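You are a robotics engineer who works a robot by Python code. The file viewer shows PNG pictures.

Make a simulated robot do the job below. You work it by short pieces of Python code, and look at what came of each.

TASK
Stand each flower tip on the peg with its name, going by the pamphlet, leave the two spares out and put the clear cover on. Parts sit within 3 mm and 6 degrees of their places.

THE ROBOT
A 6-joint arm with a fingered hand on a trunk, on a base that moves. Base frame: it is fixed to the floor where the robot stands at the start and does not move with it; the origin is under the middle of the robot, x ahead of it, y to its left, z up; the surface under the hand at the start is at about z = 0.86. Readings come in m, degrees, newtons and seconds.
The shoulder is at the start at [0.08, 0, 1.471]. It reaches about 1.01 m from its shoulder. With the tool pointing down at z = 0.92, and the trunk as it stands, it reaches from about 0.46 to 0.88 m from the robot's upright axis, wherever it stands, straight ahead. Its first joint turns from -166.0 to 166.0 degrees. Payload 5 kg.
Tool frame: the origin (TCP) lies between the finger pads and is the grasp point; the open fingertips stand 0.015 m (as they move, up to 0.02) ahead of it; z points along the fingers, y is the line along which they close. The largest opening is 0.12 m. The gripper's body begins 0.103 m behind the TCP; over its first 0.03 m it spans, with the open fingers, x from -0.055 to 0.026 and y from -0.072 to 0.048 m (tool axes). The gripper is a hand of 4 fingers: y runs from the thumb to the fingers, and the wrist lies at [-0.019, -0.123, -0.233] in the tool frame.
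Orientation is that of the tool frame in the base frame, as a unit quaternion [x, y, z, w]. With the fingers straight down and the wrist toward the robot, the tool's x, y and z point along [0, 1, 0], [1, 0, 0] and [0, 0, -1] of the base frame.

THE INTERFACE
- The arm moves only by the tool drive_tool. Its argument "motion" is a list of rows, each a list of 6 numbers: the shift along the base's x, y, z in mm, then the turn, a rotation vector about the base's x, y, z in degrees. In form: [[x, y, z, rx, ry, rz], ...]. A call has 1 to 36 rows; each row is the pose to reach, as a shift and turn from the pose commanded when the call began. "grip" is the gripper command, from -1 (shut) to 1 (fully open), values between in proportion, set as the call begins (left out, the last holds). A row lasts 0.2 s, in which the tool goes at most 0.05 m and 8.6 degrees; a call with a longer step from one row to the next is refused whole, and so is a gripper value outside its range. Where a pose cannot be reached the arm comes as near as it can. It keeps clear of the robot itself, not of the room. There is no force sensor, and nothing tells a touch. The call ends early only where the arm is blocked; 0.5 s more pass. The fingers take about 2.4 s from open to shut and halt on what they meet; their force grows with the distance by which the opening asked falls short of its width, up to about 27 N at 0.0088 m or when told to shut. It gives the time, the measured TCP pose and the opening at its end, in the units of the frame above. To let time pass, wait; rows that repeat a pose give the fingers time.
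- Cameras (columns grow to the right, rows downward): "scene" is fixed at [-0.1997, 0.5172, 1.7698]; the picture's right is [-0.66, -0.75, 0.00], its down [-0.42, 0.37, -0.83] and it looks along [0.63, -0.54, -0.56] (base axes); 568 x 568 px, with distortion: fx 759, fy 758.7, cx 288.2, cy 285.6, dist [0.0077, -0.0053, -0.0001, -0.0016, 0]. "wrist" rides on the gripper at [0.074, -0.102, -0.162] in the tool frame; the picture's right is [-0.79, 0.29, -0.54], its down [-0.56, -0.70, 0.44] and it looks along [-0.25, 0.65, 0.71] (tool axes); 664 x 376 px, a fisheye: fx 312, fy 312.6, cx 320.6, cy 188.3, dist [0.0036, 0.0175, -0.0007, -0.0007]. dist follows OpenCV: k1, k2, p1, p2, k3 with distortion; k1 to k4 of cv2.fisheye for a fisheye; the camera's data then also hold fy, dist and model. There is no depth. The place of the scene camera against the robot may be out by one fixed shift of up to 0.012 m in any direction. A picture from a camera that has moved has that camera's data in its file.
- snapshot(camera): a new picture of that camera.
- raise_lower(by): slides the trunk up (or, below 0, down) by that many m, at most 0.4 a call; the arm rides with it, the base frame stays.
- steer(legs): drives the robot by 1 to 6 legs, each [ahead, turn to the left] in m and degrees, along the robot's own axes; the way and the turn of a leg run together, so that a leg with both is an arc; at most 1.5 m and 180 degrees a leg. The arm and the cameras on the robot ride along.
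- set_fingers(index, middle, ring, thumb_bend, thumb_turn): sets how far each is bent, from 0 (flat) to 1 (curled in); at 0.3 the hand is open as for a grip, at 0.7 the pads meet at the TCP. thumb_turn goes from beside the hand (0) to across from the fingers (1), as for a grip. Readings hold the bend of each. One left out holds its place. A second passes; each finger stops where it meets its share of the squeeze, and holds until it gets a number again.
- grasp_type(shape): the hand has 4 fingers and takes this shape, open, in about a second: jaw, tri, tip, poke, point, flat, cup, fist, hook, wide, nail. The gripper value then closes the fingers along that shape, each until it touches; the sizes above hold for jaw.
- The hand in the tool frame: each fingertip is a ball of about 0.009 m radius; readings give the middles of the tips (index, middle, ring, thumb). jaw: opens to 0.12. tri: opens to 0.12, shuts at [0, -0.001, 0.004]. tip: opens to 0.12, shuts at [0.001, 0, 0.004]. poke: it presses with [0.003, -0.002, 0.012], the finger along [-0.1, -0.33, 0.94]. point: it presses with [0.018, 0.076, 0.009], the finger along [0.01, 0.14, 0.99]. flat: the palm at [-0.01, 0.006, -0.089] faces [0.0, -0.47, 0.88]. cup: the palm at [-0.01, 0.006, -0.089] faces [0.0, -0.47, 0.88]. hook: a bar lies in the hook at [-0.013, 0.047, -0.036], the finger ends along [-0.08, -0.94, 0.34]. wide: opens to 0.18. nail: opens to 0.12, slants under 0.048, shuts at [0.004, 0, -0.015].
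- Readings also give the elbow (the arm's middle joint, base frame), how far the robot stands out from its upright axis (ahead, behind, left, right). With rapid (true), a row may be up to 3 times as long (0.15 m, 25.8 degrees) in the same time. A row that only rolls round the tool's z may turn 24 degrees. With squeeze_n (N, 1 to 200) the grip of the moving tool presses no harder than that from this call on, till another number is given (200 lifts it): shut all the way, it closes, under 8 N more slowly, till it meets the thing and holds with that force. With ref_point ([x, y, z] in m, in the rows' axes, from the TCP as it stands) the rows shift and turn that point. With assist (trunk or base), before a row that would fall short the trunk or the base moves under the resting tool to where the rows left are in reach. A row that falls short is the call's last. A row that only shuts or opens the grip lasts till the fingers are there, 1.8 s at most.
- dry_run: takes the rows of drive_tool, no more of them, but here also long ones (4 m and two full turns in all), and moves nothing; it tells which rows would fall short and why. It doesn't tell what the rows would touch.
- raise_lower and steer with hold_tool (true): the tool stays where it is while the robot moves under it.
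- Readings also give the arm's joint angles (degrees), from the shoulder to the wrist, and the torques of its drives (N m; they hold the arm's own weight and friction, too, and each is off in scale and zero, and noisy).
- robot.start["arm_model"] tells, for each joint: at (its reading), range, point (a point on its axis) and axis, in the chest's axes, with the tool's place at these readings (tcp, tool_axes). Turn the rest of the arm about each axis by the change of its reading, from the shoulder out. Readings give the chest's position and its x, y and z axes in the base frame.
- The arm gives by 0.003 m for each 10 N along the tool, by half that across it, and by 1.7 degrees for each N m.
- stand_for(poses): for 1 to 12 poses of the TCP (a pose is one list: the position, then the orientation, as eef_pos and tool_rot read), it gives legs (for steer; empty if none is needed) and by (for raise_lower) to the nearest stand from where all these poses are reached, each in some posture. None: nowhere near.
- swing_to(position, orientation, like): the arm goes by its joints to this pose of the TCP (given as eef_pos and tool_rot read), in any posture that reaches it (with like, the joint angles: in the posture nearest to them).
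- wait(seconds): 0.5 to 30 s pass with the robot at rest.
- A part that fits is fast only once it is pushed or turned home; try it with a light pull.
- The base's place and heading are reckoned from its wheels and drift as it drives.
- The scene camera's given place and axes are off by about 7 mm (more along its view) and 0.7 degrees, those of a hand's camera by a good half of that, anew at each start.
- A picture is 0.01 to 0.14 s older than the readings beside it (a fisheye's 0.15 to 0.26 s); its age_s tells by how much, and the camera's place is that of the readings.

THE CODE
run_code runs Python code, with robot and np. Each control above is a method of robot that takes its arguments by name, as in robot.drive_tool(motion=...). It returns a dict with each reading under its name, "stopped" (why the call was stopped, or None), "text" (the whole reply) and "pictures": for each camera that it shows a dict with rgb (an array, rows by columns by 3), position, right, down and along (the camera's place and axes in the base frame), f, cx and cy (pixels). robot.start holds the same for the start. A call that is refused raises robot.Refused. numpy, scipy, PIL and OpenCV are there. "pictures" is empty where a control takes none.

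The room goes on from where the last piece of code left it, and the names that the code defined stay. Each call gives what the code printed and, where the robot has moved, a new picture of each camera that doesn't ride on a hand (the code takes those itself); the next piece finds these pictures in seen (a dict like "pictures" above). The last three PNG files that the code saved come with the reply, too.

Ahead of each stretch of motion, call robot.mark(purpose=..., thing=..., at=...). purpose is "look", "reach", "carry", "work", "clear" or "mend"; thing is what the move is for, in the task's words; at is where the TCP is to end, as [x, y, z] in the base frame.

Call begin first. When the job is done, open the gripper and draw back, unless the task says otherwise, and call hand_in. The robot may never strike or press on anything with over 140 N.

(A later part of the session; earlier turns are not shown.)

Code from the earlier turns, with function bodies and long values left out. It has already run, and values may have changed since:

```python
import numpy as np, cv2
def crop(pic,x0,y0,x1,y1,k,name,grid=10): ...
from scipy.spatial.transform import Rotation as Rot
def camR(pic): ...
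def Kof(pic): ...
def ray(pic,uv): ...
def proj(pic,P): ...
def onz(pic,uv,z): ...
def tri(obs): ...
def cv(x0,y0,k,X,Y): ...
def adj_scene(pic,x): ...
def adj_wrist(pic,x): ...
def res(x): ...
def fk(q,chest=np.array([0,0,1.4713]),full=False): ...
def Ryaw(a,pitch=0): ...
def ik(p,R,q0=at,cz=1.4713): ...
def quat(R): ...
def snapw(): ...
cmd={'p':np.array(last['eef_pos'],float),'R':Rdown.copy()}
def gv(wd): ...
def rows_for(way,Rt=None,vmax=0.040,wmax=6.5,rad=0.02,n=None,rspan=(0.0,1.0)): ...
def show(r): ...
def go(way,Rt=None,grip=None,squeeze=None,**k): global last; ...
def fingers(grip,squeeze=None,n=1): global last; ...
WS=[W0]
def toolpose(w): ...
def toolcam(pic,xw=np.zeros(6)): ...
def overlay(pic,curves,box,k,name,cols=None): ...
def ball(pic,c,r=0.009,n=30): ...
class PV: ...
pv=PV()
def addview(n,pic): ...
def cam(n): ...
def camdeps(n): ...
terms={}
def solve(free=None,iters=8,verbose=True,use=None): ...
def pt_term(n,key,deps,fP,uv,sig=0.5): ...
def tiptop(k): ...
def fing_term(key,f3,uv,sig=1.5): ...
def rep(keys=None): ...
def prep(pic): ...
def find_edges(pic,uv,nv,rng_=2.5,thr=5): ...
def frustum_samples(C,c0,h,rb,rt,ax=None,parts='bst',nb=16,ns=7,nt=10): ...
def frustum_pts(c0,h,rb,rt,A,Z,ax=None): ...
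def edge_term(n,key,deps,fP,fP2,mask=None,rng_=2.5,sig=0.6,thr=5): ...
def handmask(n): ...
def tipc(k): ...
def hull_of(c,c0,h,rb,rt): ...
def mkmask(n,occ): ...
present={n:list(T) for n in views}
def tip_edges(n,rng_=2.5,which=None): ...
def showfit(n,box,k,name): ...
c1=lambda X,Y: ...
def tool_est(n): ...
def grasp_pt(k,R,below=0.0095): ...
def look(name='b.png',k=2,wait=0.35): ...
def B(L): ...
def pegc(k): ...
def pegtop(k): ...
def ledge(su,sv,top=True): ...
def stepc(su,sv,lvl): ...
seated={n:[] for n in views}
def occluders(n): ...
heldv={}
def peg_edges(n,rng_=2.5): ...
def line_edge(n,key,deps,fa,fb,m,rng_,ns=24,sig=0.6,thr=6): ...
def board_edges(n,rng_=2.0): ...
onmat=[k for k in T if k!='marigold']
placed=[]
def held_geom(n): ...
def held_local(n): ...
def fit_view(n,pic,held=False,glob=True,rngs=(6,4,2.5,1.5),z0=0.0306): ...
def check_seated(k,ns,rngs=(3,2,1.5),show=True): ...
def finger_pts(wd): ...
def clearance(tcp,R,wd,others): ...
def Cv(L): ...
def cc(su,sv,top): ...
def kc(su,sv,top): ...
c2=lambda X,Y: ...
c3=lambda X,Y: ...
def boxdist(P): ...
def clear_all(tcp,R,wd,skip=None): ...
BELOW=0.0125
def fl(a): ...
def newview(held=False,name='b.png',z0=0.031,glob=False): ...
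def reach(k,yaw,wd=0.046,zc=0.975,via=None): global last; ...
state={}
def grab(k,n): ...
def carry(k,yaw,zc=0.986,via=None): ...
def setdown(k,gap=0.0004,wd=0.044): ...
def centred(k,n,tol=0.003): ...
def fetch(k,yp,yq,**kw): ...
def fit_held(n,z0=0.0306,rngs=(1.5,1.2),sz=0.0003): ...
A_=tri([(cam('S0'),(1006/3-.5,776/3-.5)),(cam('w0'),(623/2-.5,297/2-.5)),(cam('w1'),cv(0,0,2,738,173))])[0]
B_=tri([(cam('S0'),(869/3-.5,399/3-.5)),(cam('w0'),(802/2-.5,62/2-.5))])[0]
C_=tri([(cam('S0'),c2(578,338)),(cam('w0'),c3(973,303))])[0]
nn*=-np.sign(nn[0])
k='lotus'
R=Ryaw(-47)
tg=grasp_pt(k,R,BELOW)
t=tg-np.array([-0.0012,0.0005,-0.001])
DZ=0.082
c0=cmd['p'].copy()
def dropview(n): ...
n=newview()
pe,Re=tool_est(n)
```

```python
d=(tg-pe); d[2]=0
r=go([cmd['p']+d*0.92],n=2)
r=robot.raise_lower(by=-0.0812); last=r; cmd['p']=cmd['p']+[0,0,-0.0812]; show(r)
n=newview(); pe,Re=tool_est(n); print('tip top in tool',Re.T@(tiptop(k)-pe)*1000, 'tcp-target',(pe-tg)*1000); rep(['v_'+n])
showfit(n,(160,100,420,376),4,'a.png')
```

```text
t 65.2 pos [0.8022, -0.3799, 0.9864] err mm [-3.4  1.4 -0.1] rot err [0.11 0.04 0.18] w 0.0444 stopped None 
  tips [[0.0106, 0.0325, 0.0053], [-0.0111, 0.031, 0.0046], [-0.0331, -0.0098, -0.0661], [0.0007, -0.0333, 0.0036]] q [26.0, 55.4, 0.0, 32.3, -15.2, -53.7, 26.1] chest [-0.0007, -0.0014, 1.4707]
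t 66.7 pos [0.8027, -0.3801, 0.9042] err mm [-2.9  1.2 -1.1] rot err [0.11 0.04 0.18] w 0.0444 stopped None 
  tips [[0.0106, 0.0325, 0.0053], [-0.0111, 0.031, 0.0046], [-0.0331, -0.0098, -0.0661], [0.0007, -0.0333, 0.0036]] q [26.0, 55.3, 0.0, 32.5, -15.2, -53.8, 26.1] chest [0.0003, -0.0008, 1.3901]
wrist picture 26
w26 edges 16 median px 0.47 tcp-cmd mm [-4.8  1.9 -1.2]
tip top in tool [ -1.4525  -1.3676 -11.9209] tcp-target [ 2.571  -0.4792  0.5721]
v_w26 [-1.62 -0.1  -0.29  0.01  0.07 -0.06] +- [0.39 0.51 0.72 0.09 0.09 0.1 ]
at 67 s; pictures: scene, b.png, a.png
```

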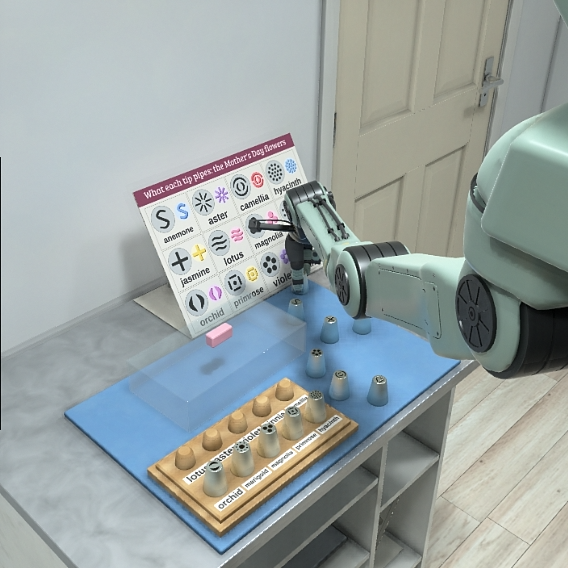

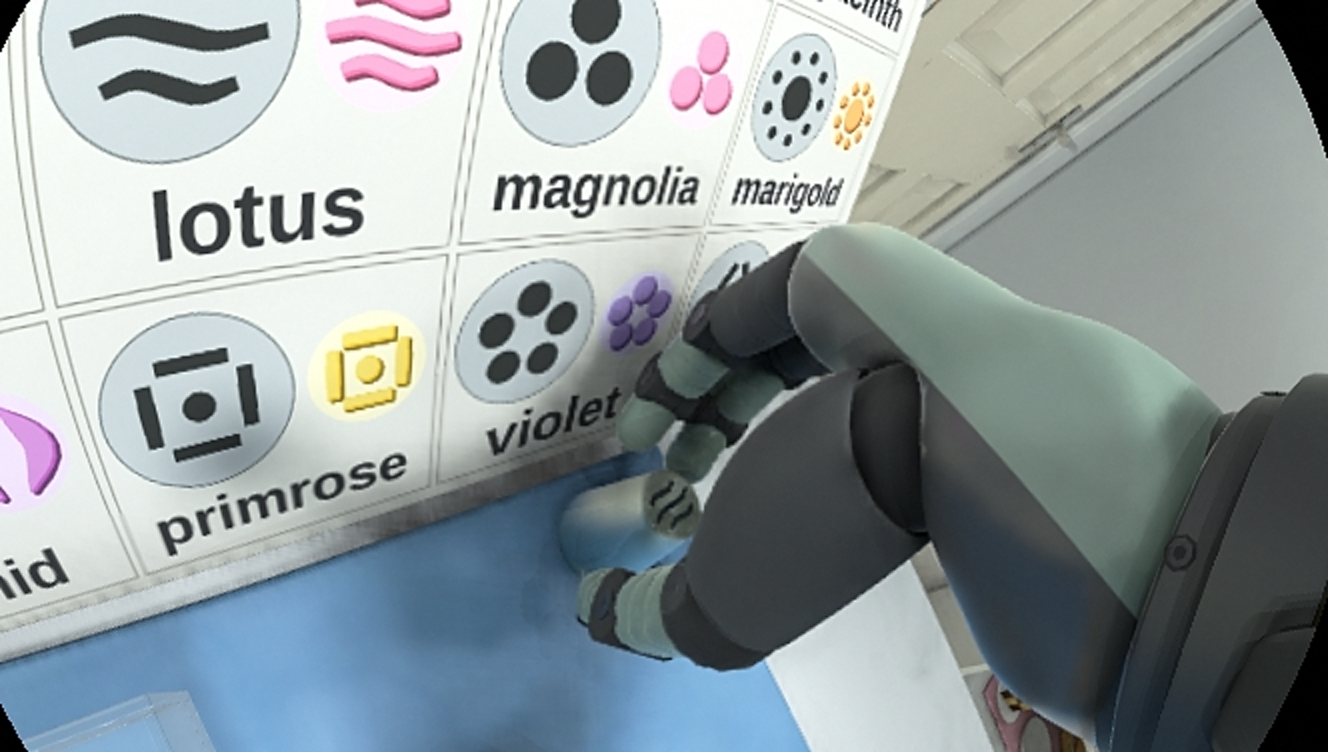

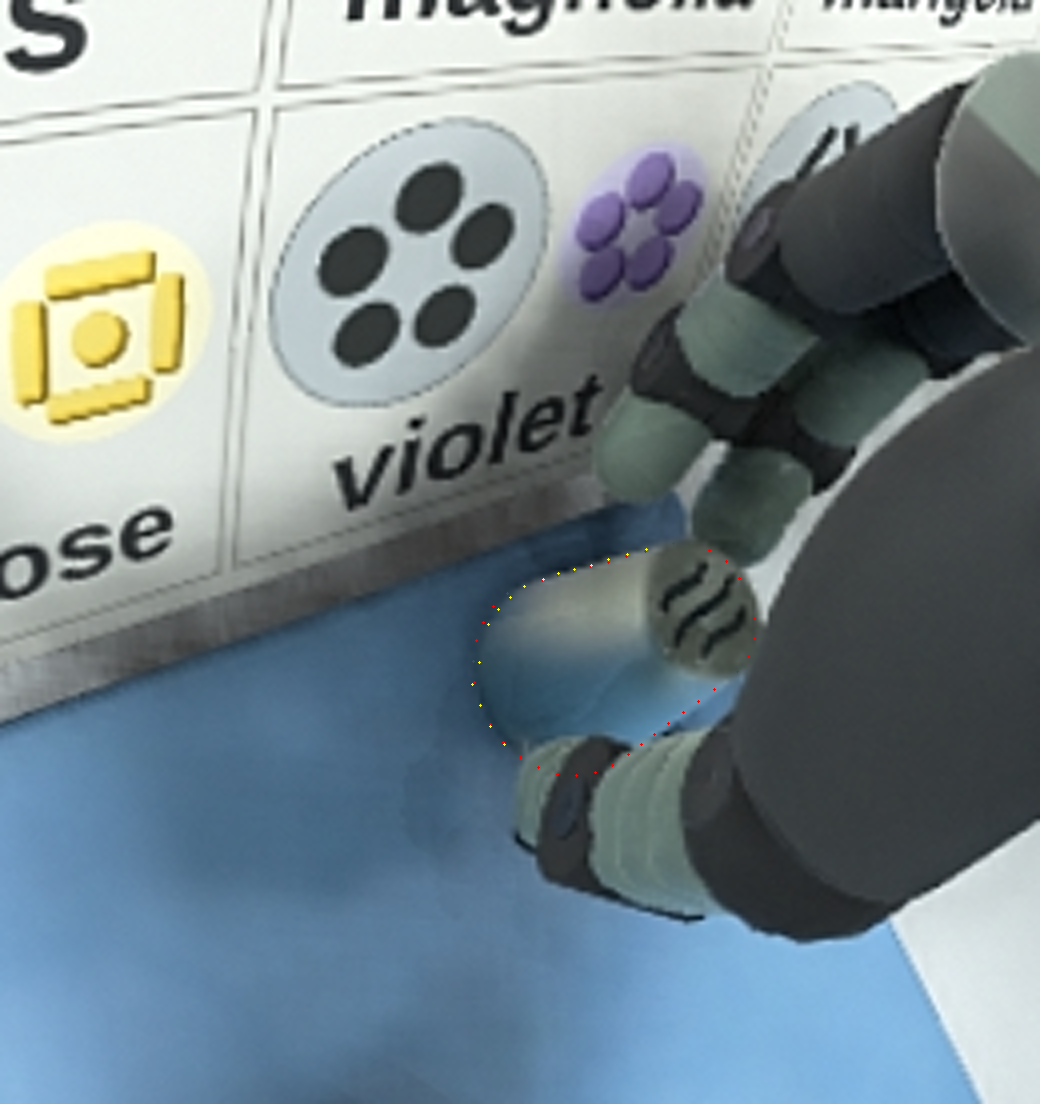

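```python
bias=np.array([-0.0013,0.0004,-0.001])
if grab('lotus',n):
    robot.mark(purpose='carry',thing='lotus tip',at=fl(pegc('lotus')+[0,0,state['z0']]))
    r=robot.raise_lower(by=0.0812); last=r; cmd['p']=cmd['p']+[0,0,0.0812]; show(r)
    R=Ryaw(-22); seat=pegc('lotus')-R@state['foot']; print('clearance at peg',clear_all(seat,R,0.042,'lotus'))
    h=seat-bias; zc=0.992
    r=go([[0.60,-0.17,zc],[h[0],h[1],zc-0.004],h+[0,0,0.034]],R,rad=0.028,rspan=(0.05,0.85),vmax=0.045)
    n=newview(held=True,z0=state['z0']); state['d']=pegc('lotus')-held_geom(n)[0]; print('foot to peg mm',np.round(state['d']*1000,1))
    showfit(n,(200,150,400,340),6,'a.png')
```

```text
t 68.4 pos [0.8029, -0.3802, 0.9038] err mm [-2.7  1.1 -1.5] rot err [0.11 0.04 0.18] w 0.0213 stopped None 
  tips [[0.0113, 0.0187, 0.0051], [-0.0111, 0.021, 0.0047], [-0.0329, -0.0076, -0.0708], [0.0003, -0.0202, 0.0032]] q [26.0, 55.3, 0.0, 32.5, -15.2, -53.8, 26.2] chest [0.0006, -0.0009, 1.3901]
wrist picture 27
held: xy [-2.2  2.6] foot z 31.7 tilt [-0.5 -0.7] foot [-2.5  2.8 31.7] res 0.2 37
t 70.0 pos [0.8033, -0.3807, 0.9844] err mm [-2.3  0.6 -2.1] rot err [0.11 0.04 0.18] w 0.0213 stopped None 
  tips [[0.0113, 0.0187, 0.0051], [-0.0112, 0.0206, 0.0041], [-0.032, -0.0051, -0.0773], [0.0003, -0.0202, 0.0032]] q [26.0, 55.3, 0.0, 32.9, -15.1, -54.2, 26.0] chest [0.001, 0.0, 1.4682]
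clearance at peg ((15, 'orchid'), 36)
t 74.4 pos [0.5278, 0.0987, 0.9641] err mm [-1.8  1.9 -0.9] rot err [0.09 0.06 0.08] w 0.0212 stopped None 
  tips [[0.0113, 0.0187, 0.0051], [-0.0112, 0.0206, 0.0041], [-0.032, -0.0051, -0.0773], [0.0003, -0.0202, 0.0032]] q [-21.1, -0.4, 0.0, 120.2, -24.2, -90.9, 36.3] chest [0.0005, 0.0002, 1.4683]
wrist picture 28
held: xy [-1.4  2. ] foot z 31.6 tilt [ 2.5 -0.4] foot [-1.6  0.9 31.6] res 0.17 38
w28 edges 72 median px 0.17 tcp-cmd mm [-1.5  0.1 -1.4]
foot to peg mm [  1.7  -1.1 -33.7]
at 74 s; pictures: scene, b.png, a.png
```

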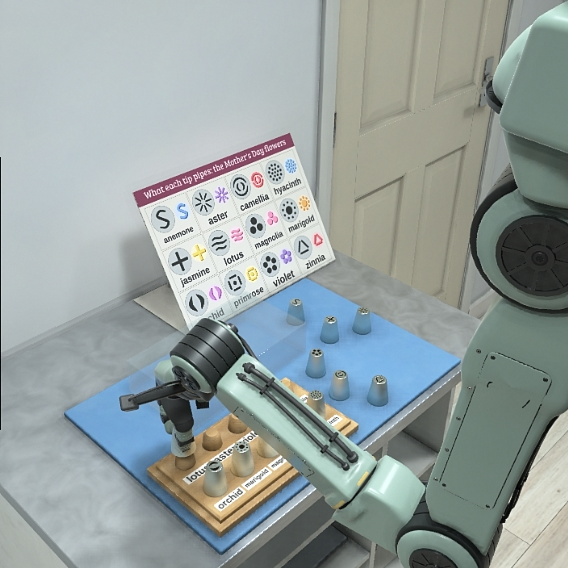

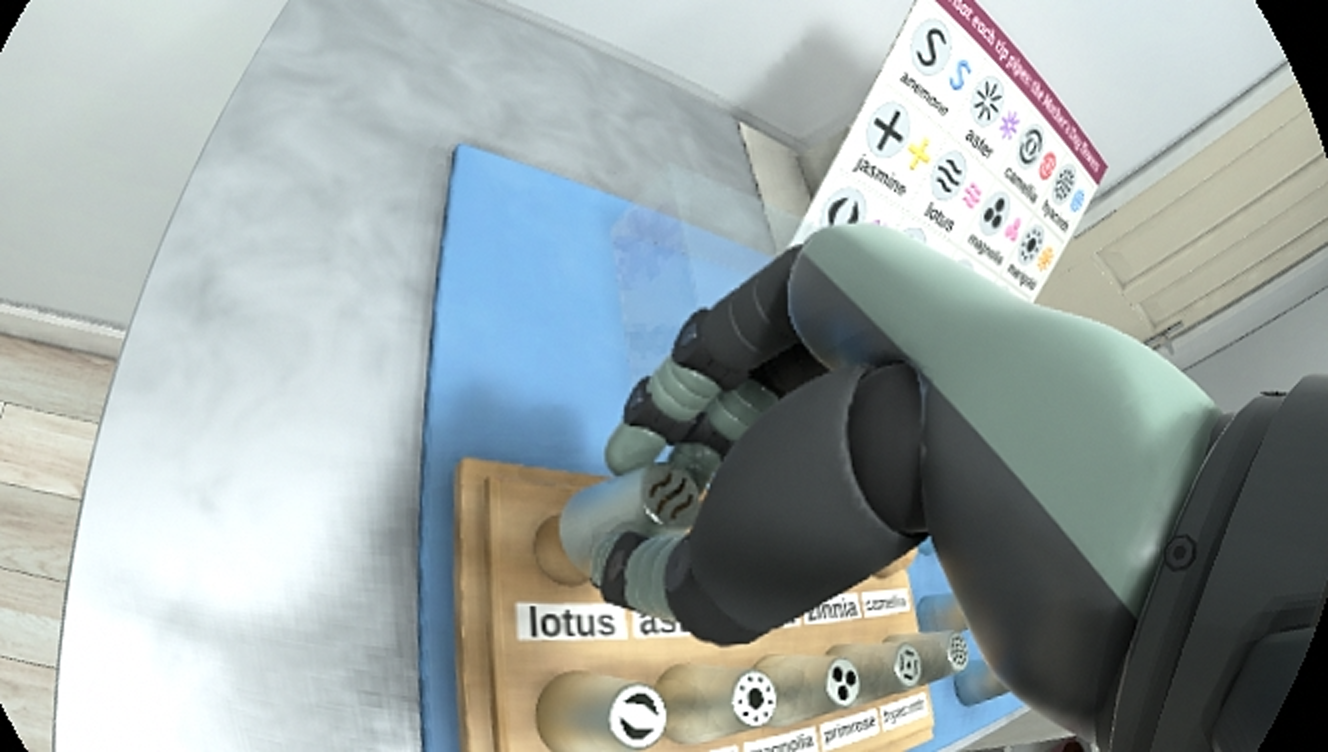

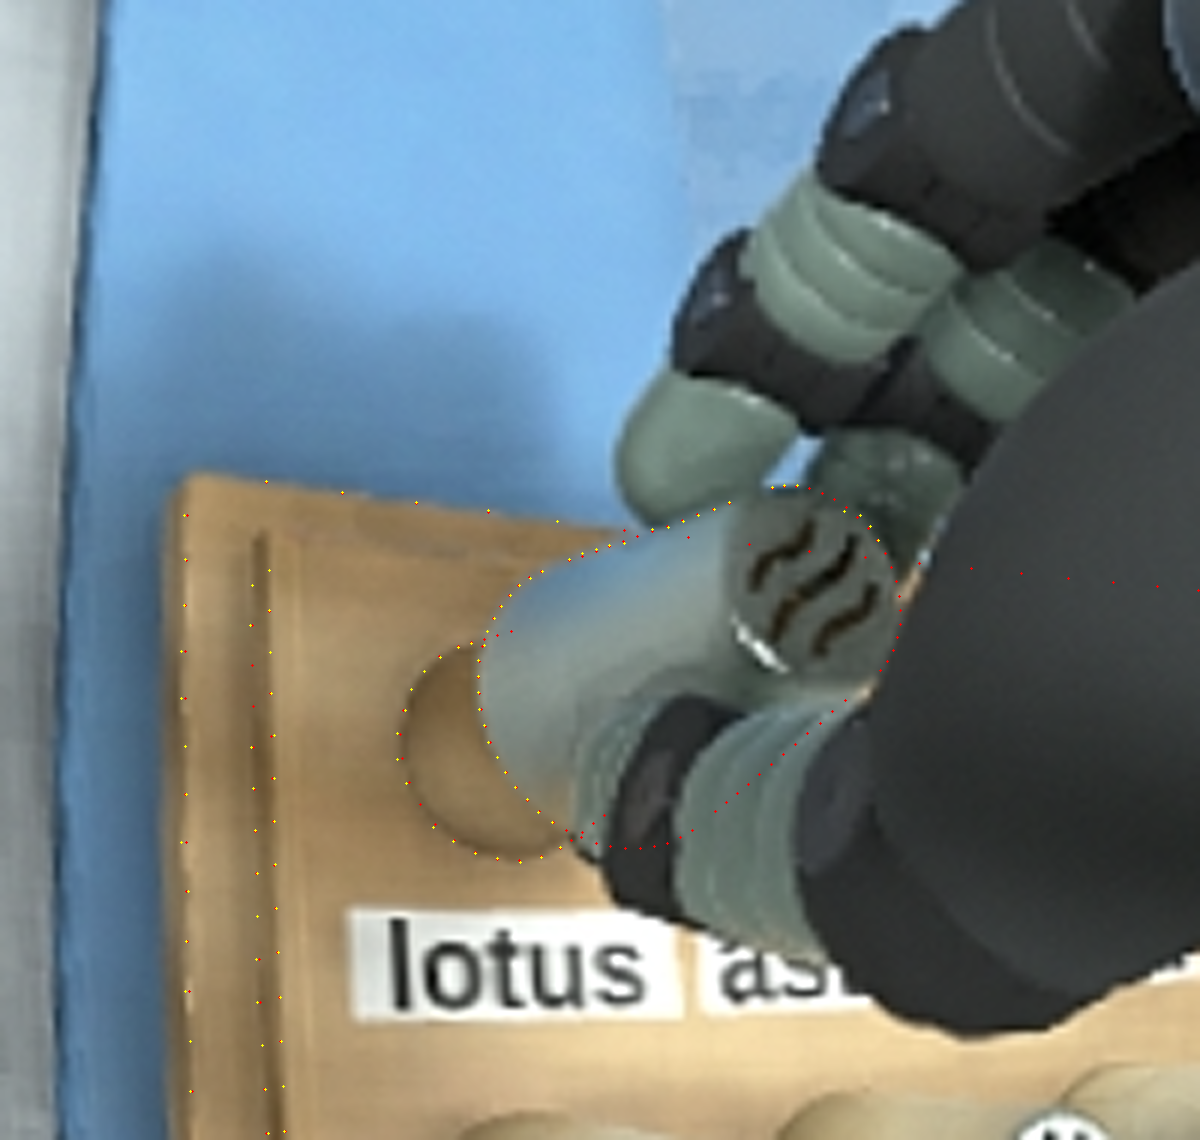

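```python
state['d']=state['d']+[0,-0.0005,0]
n=setdown('lotus',gap=0.0012)
```

```text
t 76.1 pos [0.5288, 0.096, 0.9329] err mm [-2.5  0.9  0.4] rot err [0.   0.   0.08] w 0.0216 stopped None 
  tips [[0.0113, 0.0187, 0.0051], [-0.0112, 0.0206, 0.0041], [-0.032, -0.0051, -0.0773], [0.0003, -0.0202, 0.0032]] q [-20.7, -2.0, 0.0, 116.3, -24.1, -85.7, 38.2] chest [0.0006, 0.0003, 1.4683]
t 77.5 pos [0.5287, 0.096, 0.933] err mm [-2.6  0.9  0.5] rot err [0.   0.   0.08] w 0.0436 stopped None 
  tips [[0.0115, 0.0307, 0.0053], [-0.011, 0.0307, 0.004], [-0.0328, -0.0078, -0.0657], [0.0, -0.0319, 0.0035]] q [-20.7, -2.0, 0.0, 116.3, -24.1, -85.7, 38.2] chest [0.0005, 0.0003, 1.4683]
wrist picture 29
w29 edges 49 median px 0.28 tcp-cmd mm [-2.8 -0.4 -1. ]
lotus seated offset mm [-1.1  0.5  1.3] +- [1.  1.2 2.7]
at 78 s; pictures: scene, b.png, a.png
```

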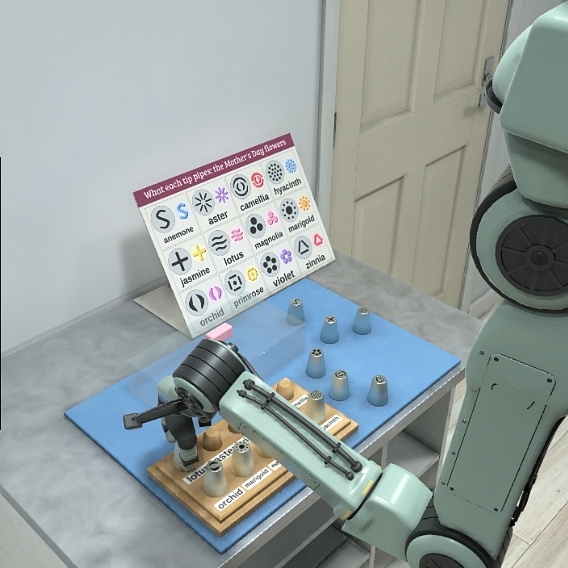

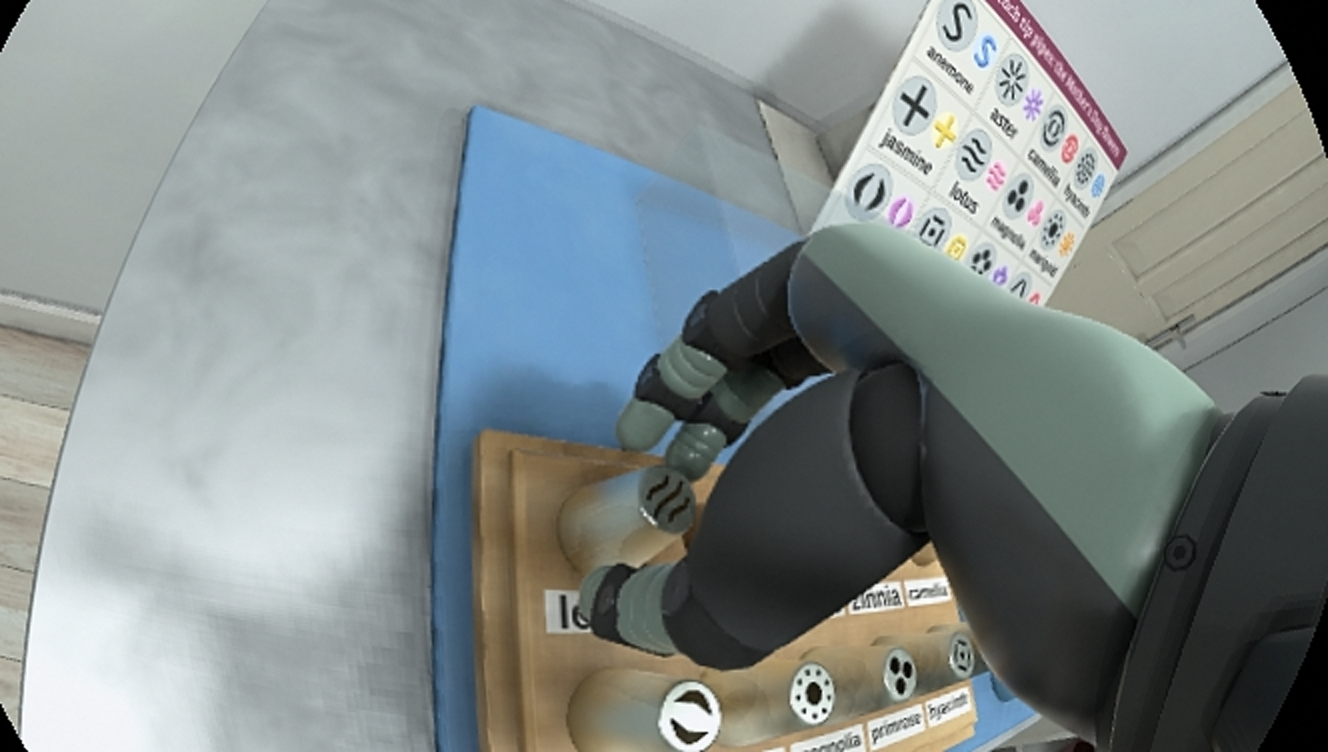

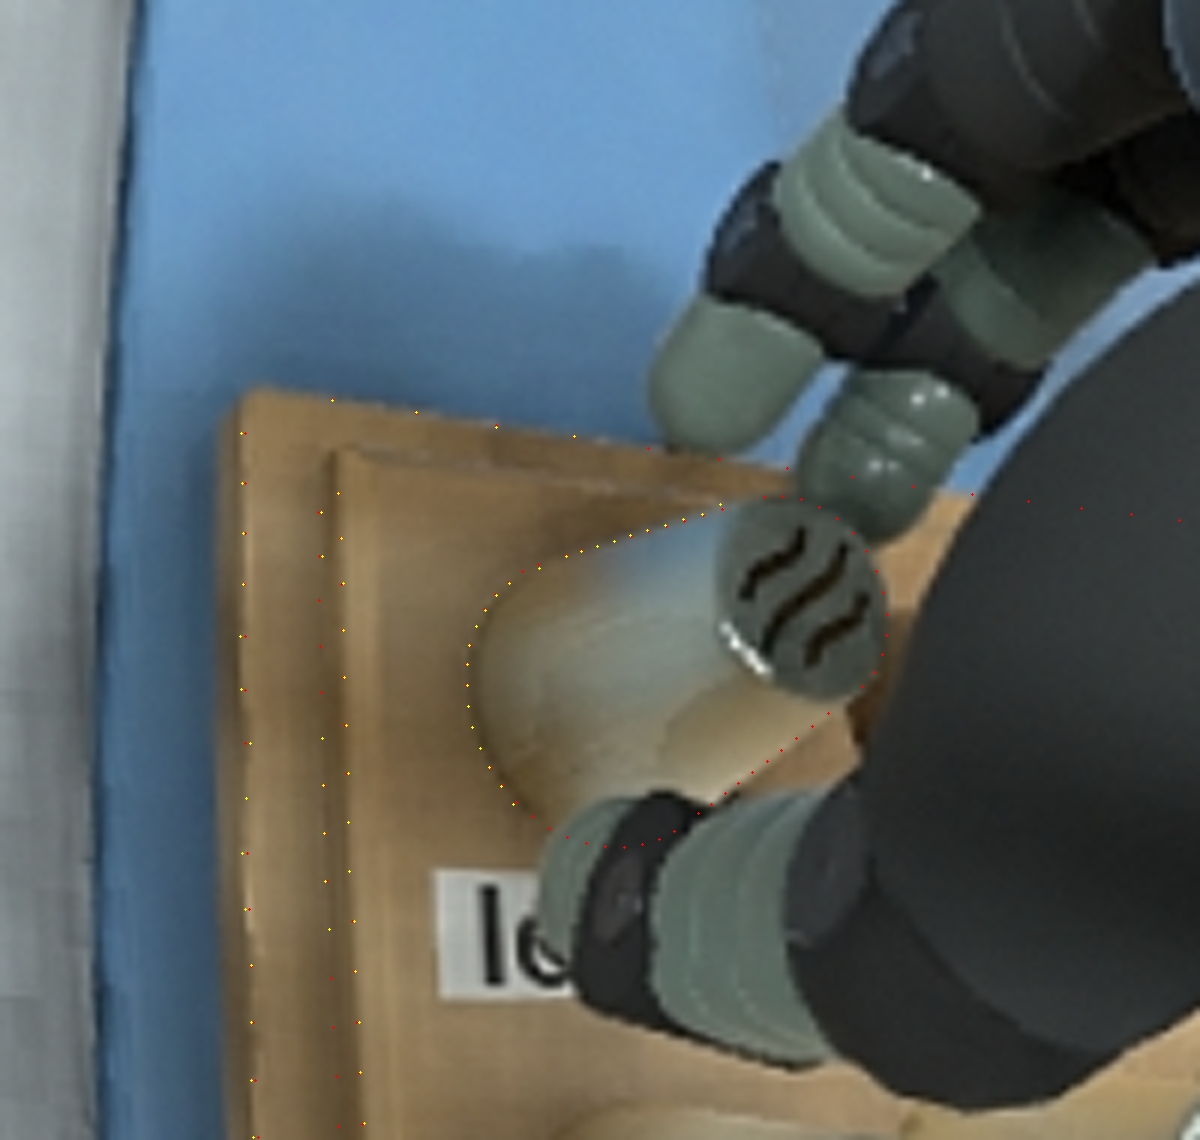

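```python
def seat_edges(n,rr,which=None):
    m=mkmask(n,occluders(n))
    for k in (which or seated[n]):
        nm='s_'+k; pv.add(nm,[0,0,0],[.003,.003,.004]); c0=lambda k=k:pegc(k)+pv['s_'+k]
        A,Z,dA,dZ=frustum_samples(cam(n)['position'],c0(),*pv['tipdim'],parts='bst',nb=14,ns=6,nt=10)
        edge_term(n,'seat'+k,[nm,'bpose','zmat'],lambda A=A,Z=Z,c0=c0:frustum_pts(c0(),*pv['tipdim'],A,Z),lambda:frustum_pts(c0(),*pv['tipdim'],A+dA*.01,Z+dZ*.01),lambda uv,P:m(uv,P,pegc(k)),rr,thr=7)
for nn_ in ('w14','w15','w18','w19','w22','w23','w28','w29'):
    seat_edges(nn_,1.5)
solve(free=['s_'+k for k in placed]+['v_w28','v_w29'],iters=4); rep(['s_'+k for k in placed])
def fit_view(n,pic,held=False,glob=True,rngs=(6,4,2.5,1.5),z0=0.0306):
    addview(n,pic); present[n]=list(onmat); seated[n]=list(placed)
    if held:
        fit_held(n,z0); heldv[n]=(held_geom(n)[0],*pv['tipdim'])
    known=[k for k in placed if 's_'+k in pv.ix]
    for rr in rngs:
        tip_edges(n,rr); peg_edges(n,rr); board_edges(n,min(rr,3)); seat_edges(n,min(rr,4),known)
        solve(free=['v_'+n],iters=3)
    rs=np.concatenate([f() for k,(d,f) in terms.items() if k[0]=='e' and k[1]==n])*0.6
    print(n,'edges',len(rs),'median px',round(float(np.median(np.abs(rs))),2),'tcp-cmd mm',np.round((tool_est(n)[0]-cmd['p'])*1000,1))
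bias=np.array([-0.0015,0.0008,-0.001])
fetch('aster',-25,-22,zc=0.982)
```

```text
s_marigold [-0.0001  0.0007  0.0005] +- [0.1 0.1 0.2]
s_orchid [-0.0002  0.0006  0.0006] +- [0.1 0.1 0.1]
s_hyacinth [ 0.     -0.      0.0012] +- [1.  0.6 1.9]
s_magnolia [-0.0008  0.0002  0.0009] +- [0.2 0.1 0.4]
s_primrose [ 0.0006 -0.0005  0.0007] +- [1.5 0.8 2.8]
s_lotus [-0.0008  0.0004  0.0011] +- [1.1 1.3 2.9]
clearance ((48, 'jasmine'), 115)
t 82.0 pos [0.6178, -0.3817, 0.9034] err mm [-2.1  0.8 -1.1] rot err [-0.1  -0.06  0.25] w 0.0443 stopped None 
  tips [[0.0115, 0.0307, 0.0053], [-0.011, 0.0307, 0.004], [-0.0329, -0.0088, -0.0662], [0.0001, -0.0328, 0.004]] q [39.7, 24.0, 0.0, 76.5, 9.7, -64.7, -16.2] chest [0.0007, 0.0002, 1.4683]
wrist picture 30
w30 edges 118 median px 0.2 tcp-cmd mm [-3.2 -0.   0. ]
tip top in tool mm [  1.5   2.  -11.5]
t 83.7 pos [0.617, -0.3811, 0.905] err mm [-2.9  1.4  0.5] rot err [-0.1  -0.06  0.25] w 0.021 stopped None 
  tips [[0.0109, 0.0194, 0.0051], [-0.0121, 0.0197, 0.0045], [-0.033, -0.0086, -0.0712], [-0.0004, -0.0215, 0.0031]] q [39.7, 24.0, 0.0, 76.6, 9.7, -64.7, -16.2] chest [0.0005, 0.0002, 1.4683]
wrist picture 31
held: xy [-4.2  5.5] foot z 32.1 tilt [0.7 0.2] foot [-4.1  5.2 32.1] res 0.19 28
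clearance at peg ((16, 'marigold'), 15)
t 87.8 pos [0.5299, 0.0457, 0.9635] err mm [-3.   0.7 -1.9] rot err [ 0.06 -0.09 -0.17] w 0.021 stopped None 
  tips [[0.0111, 0.0181, 0.0048], [-0.0109, 0.0193, 0.0038], [-0.0325, -0.0053, -0.0779], [-0.0009, -0.0223, 0.0037]] q [-12.6, -2.2, 0.0, 122.0, -19.9, -88.1, 29.8] chest [-0.0006, 0.0004, 1.4682]
wrist picture 32
held: xy [-0.3  0.1] foot z 32.0 tilt [ 1.  -0.3] foot [-0.5 -0.4 32. ] res 0.21 42
w32 edges 142 median px 0.31 tcp-cmd mm [-3.2 -0.1 -3. ]
foot to peg mm [  5.6  -4.5 -32. ]
at 88 s; pictures: scene, c.png, b.png, a.png
```

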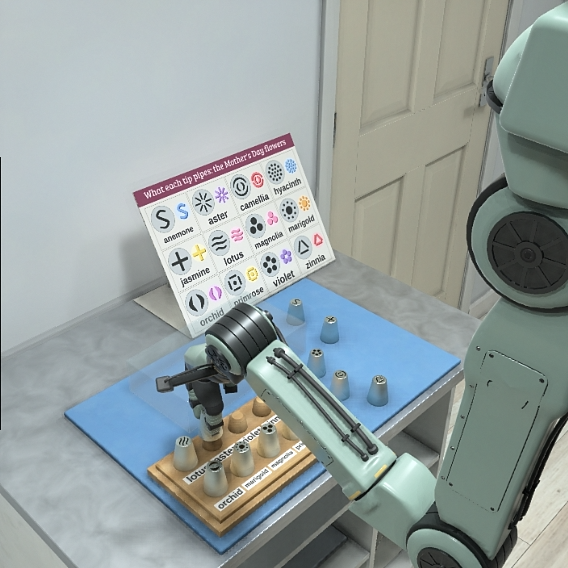

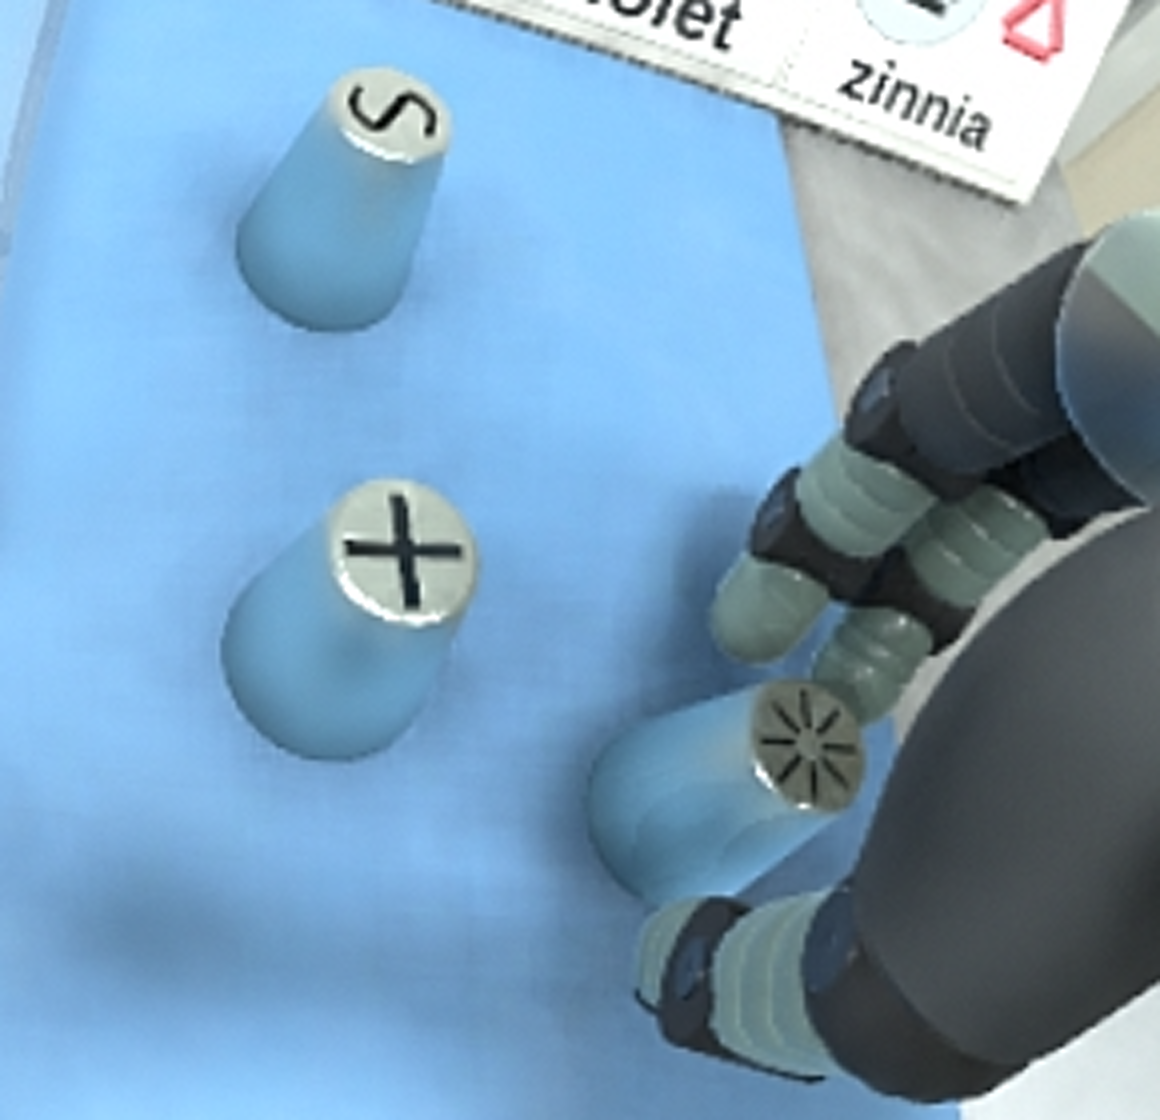

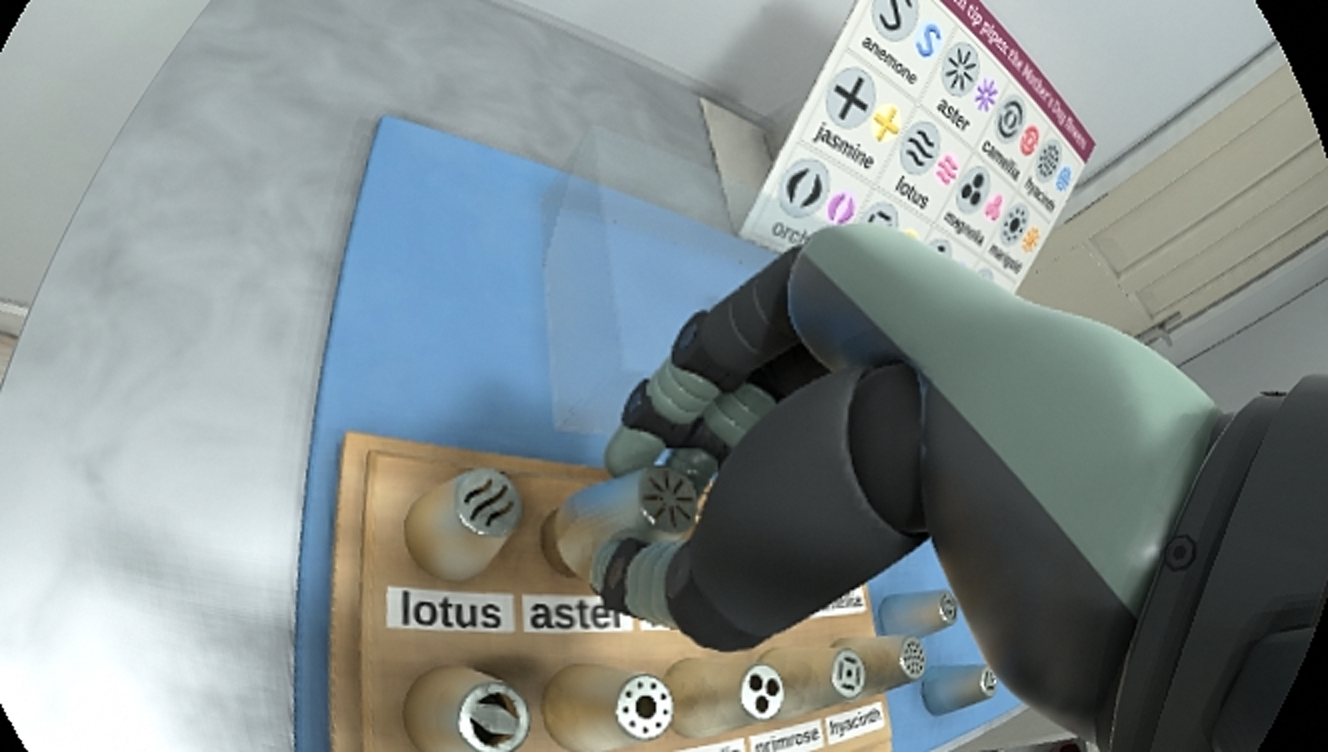

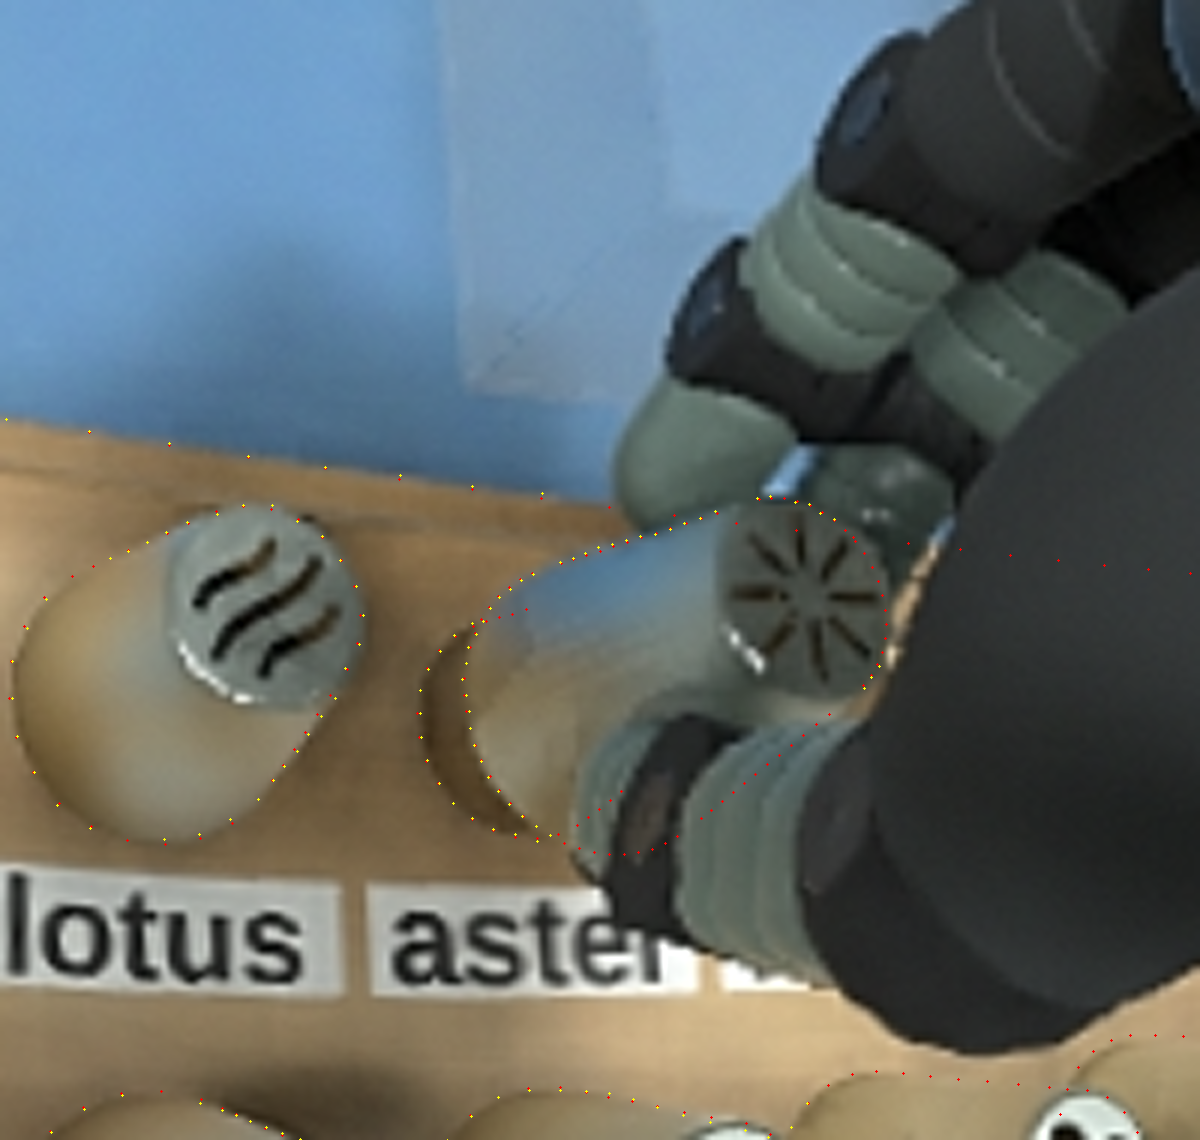

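```python
def setdown(k,gap=0.0012,wd=0.044):
    c0=cmd['p'].copy(); d=state['d']+[0,0,gap]; big=np.hypot(d[0],d[1])>0.003
    r=go([c0+[d[0],d[1],-0.004 if big else -0.010],c0+d],n=7 if big else 6,rad=0.004)
    robot.mark(purpose='clear',thing=k+' tip',at=fl(cmd['p']+[0,0,0.045]))
    r=fingers(gv(wd)); placed.append(k)
    n=newview(); check_seated(k,[n]); showfit(n,(200,150,400,340),6,'a.png'); return n
_grab=grab
def grab(k,n):
    ok=_grab(k,n); state['foot']=np.array([-0.0007,0.0003,state['z0']]); return ok
state['d']=state['d']+[0,-0.0003,0]
n=setdown('aster',gap=0.0005)
```

```text
t 89.6 pos [0.5356, 0.0406, 0.9331] err mm [-2.9  0.4 -0.7] rot err [ 0.16 -0.03 -0.17] w 0.0206 stopped None 
  tips [[0.0111, 0.0181, 0.0048], [-0.0109, 0.0193, 0.0038], [-0.0325, -0.0053, -0.0779], [-0.0001, -0.0218, 0.0029]] q [-11.6, -3.1, 0.0, 117.5, -19.5, -82.8, 30.7] chest [-0.0005, 0.0002, 1.4682]
t 91.3 pos [0.5357, 0.0407, 0.9333] err mm [-2.8  0.5 -0.5] rot err [ 0.16 -0.03 -0.17] w 0.0424 stopped None 
  tips [[0.0126, 0.031, 0.005], [-0.0112, 0.0309, 0.0042], [-0.0333, -0.0075, -0.0662], [0.0003, -0.0315, 0.004]] q [-11.6, -3.1, 0.0, 117.5, -19.5, -82.8, 30.7] chest [-0.0005, 0.0003, 1.4682]
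wrist picture 33
w33 edges 88 median px 0.25 tcp-cmd mm [-2.1  0.1 -2.4]
aster seated offset mm [ 1.2 -0.1  0.3] +- [1.1 1.3 3. ]
at 91 s; pictures: scene, b.png, a.png
```

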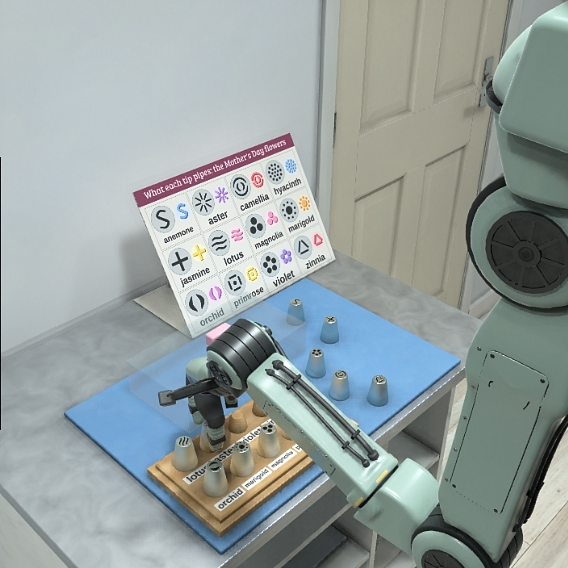

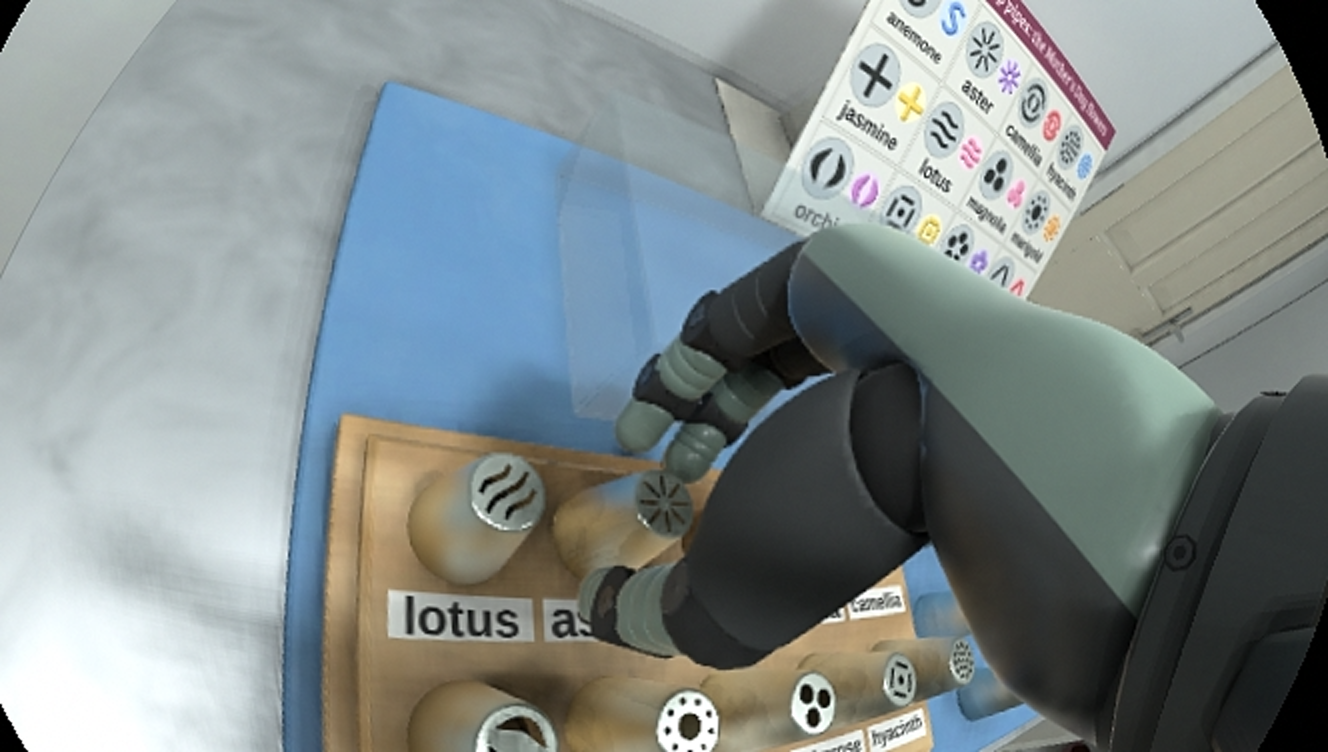

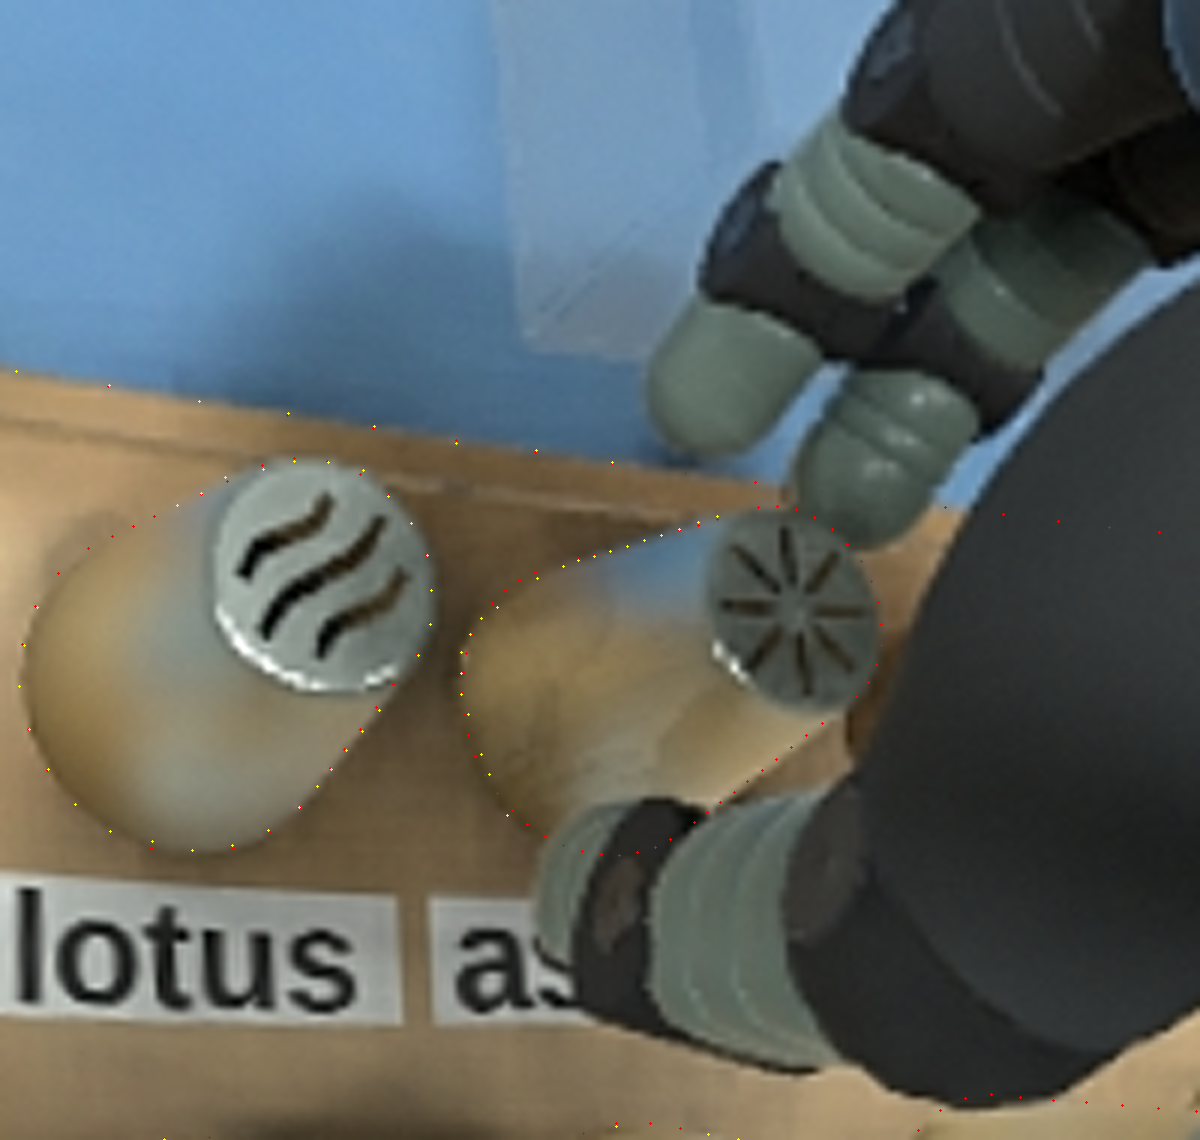

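```python
bias=np.array([-0.002,0.0004,-0.001])
fetch('violet',-64,-21,zc=0.982)
```

```text
clearance ((35, 'camellia'), 17)
t 95.3 pos [0.5821, -0.2232, 0.9037] err mm [-1.1  1.  -0.8] rot err [ 0.11  0.03 -0.12] w 0.0437 stopped None 
  tips [[0.0126, 0.0317, 0.0052], [-0.0112, 0.0309, 0.0042], [-0.0333, -0.0075, -0.0662], [0.0003, -0.0315, 0.004]] q [15.7, 10.4, 0.0, 96.5, -27.0, -81.4, 46.3] chest [-0.0004, 0.0002, 1.4682]
wrist picture 34
w34 edges 121 median px 0.2 tcp-cmd mm [-2.2 -0.6 -0.4]
tip top in tool mm [  0.7  -0.  -11.9]
t 96.6 pos [0.5821, -0.2232, 0.9039] err mm [-1.1  1.  -0.6] rot err [ 0.    0.   -0.12] w 0.0234 stopped None 
  tips [[0.0121, 0.0172, 0.005], [-0.0111, 0.02, 0.0031], [-0.0331, -0.0087, -0.0674], [-0.0009, -0.0223, 0.0038]] q [15.7, 10.4, 0.0, 96.5, -27.0, -81.3, 46.3] chest [-0.0004, 0.0002, 1.4681]
wrist picture 35
held: xy [-0.2 -0.5] foot z 31.7 tilt [0.4 0.1] foot [-0.2 -0.7 31.7] res 0.13 43
clearance at peg ((14, 'magnolia'), 14)
t 100.2 pos [0.5386, -0.0127, 0.966] err mm [-2.7  0.6  1.1] rot err [-0.04  0.25 -0.19] w 0.0214 stopped None 
  tips [[0.0112, 0.0176, 0.0048], [-0.0111, 0.02, 0.0031], [-0.0348, -0.0044, -0.0774], [-0.0009, -0.0223, 0.0038]] q [-2.3, -1.9, 0.0, 122.3, -14.0, -86.1, 20.1] chest [-0.0002, 0.0002, 1.4682]
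wrist picture 36
held: xy [-0.7  0.4] foot z 31.6 tilt [ 0.6 -0.9] foot [-1.2  0.1 31.6] res 0.19 41
w36 edges 191 median px 0.31 tcp-cmd mm [-2.9 -1.5  3.6]
foot to peg mm [  1.4   2.3 -38.6]
at 100 s; pictures: scene, c.png, b.png, a.png
```

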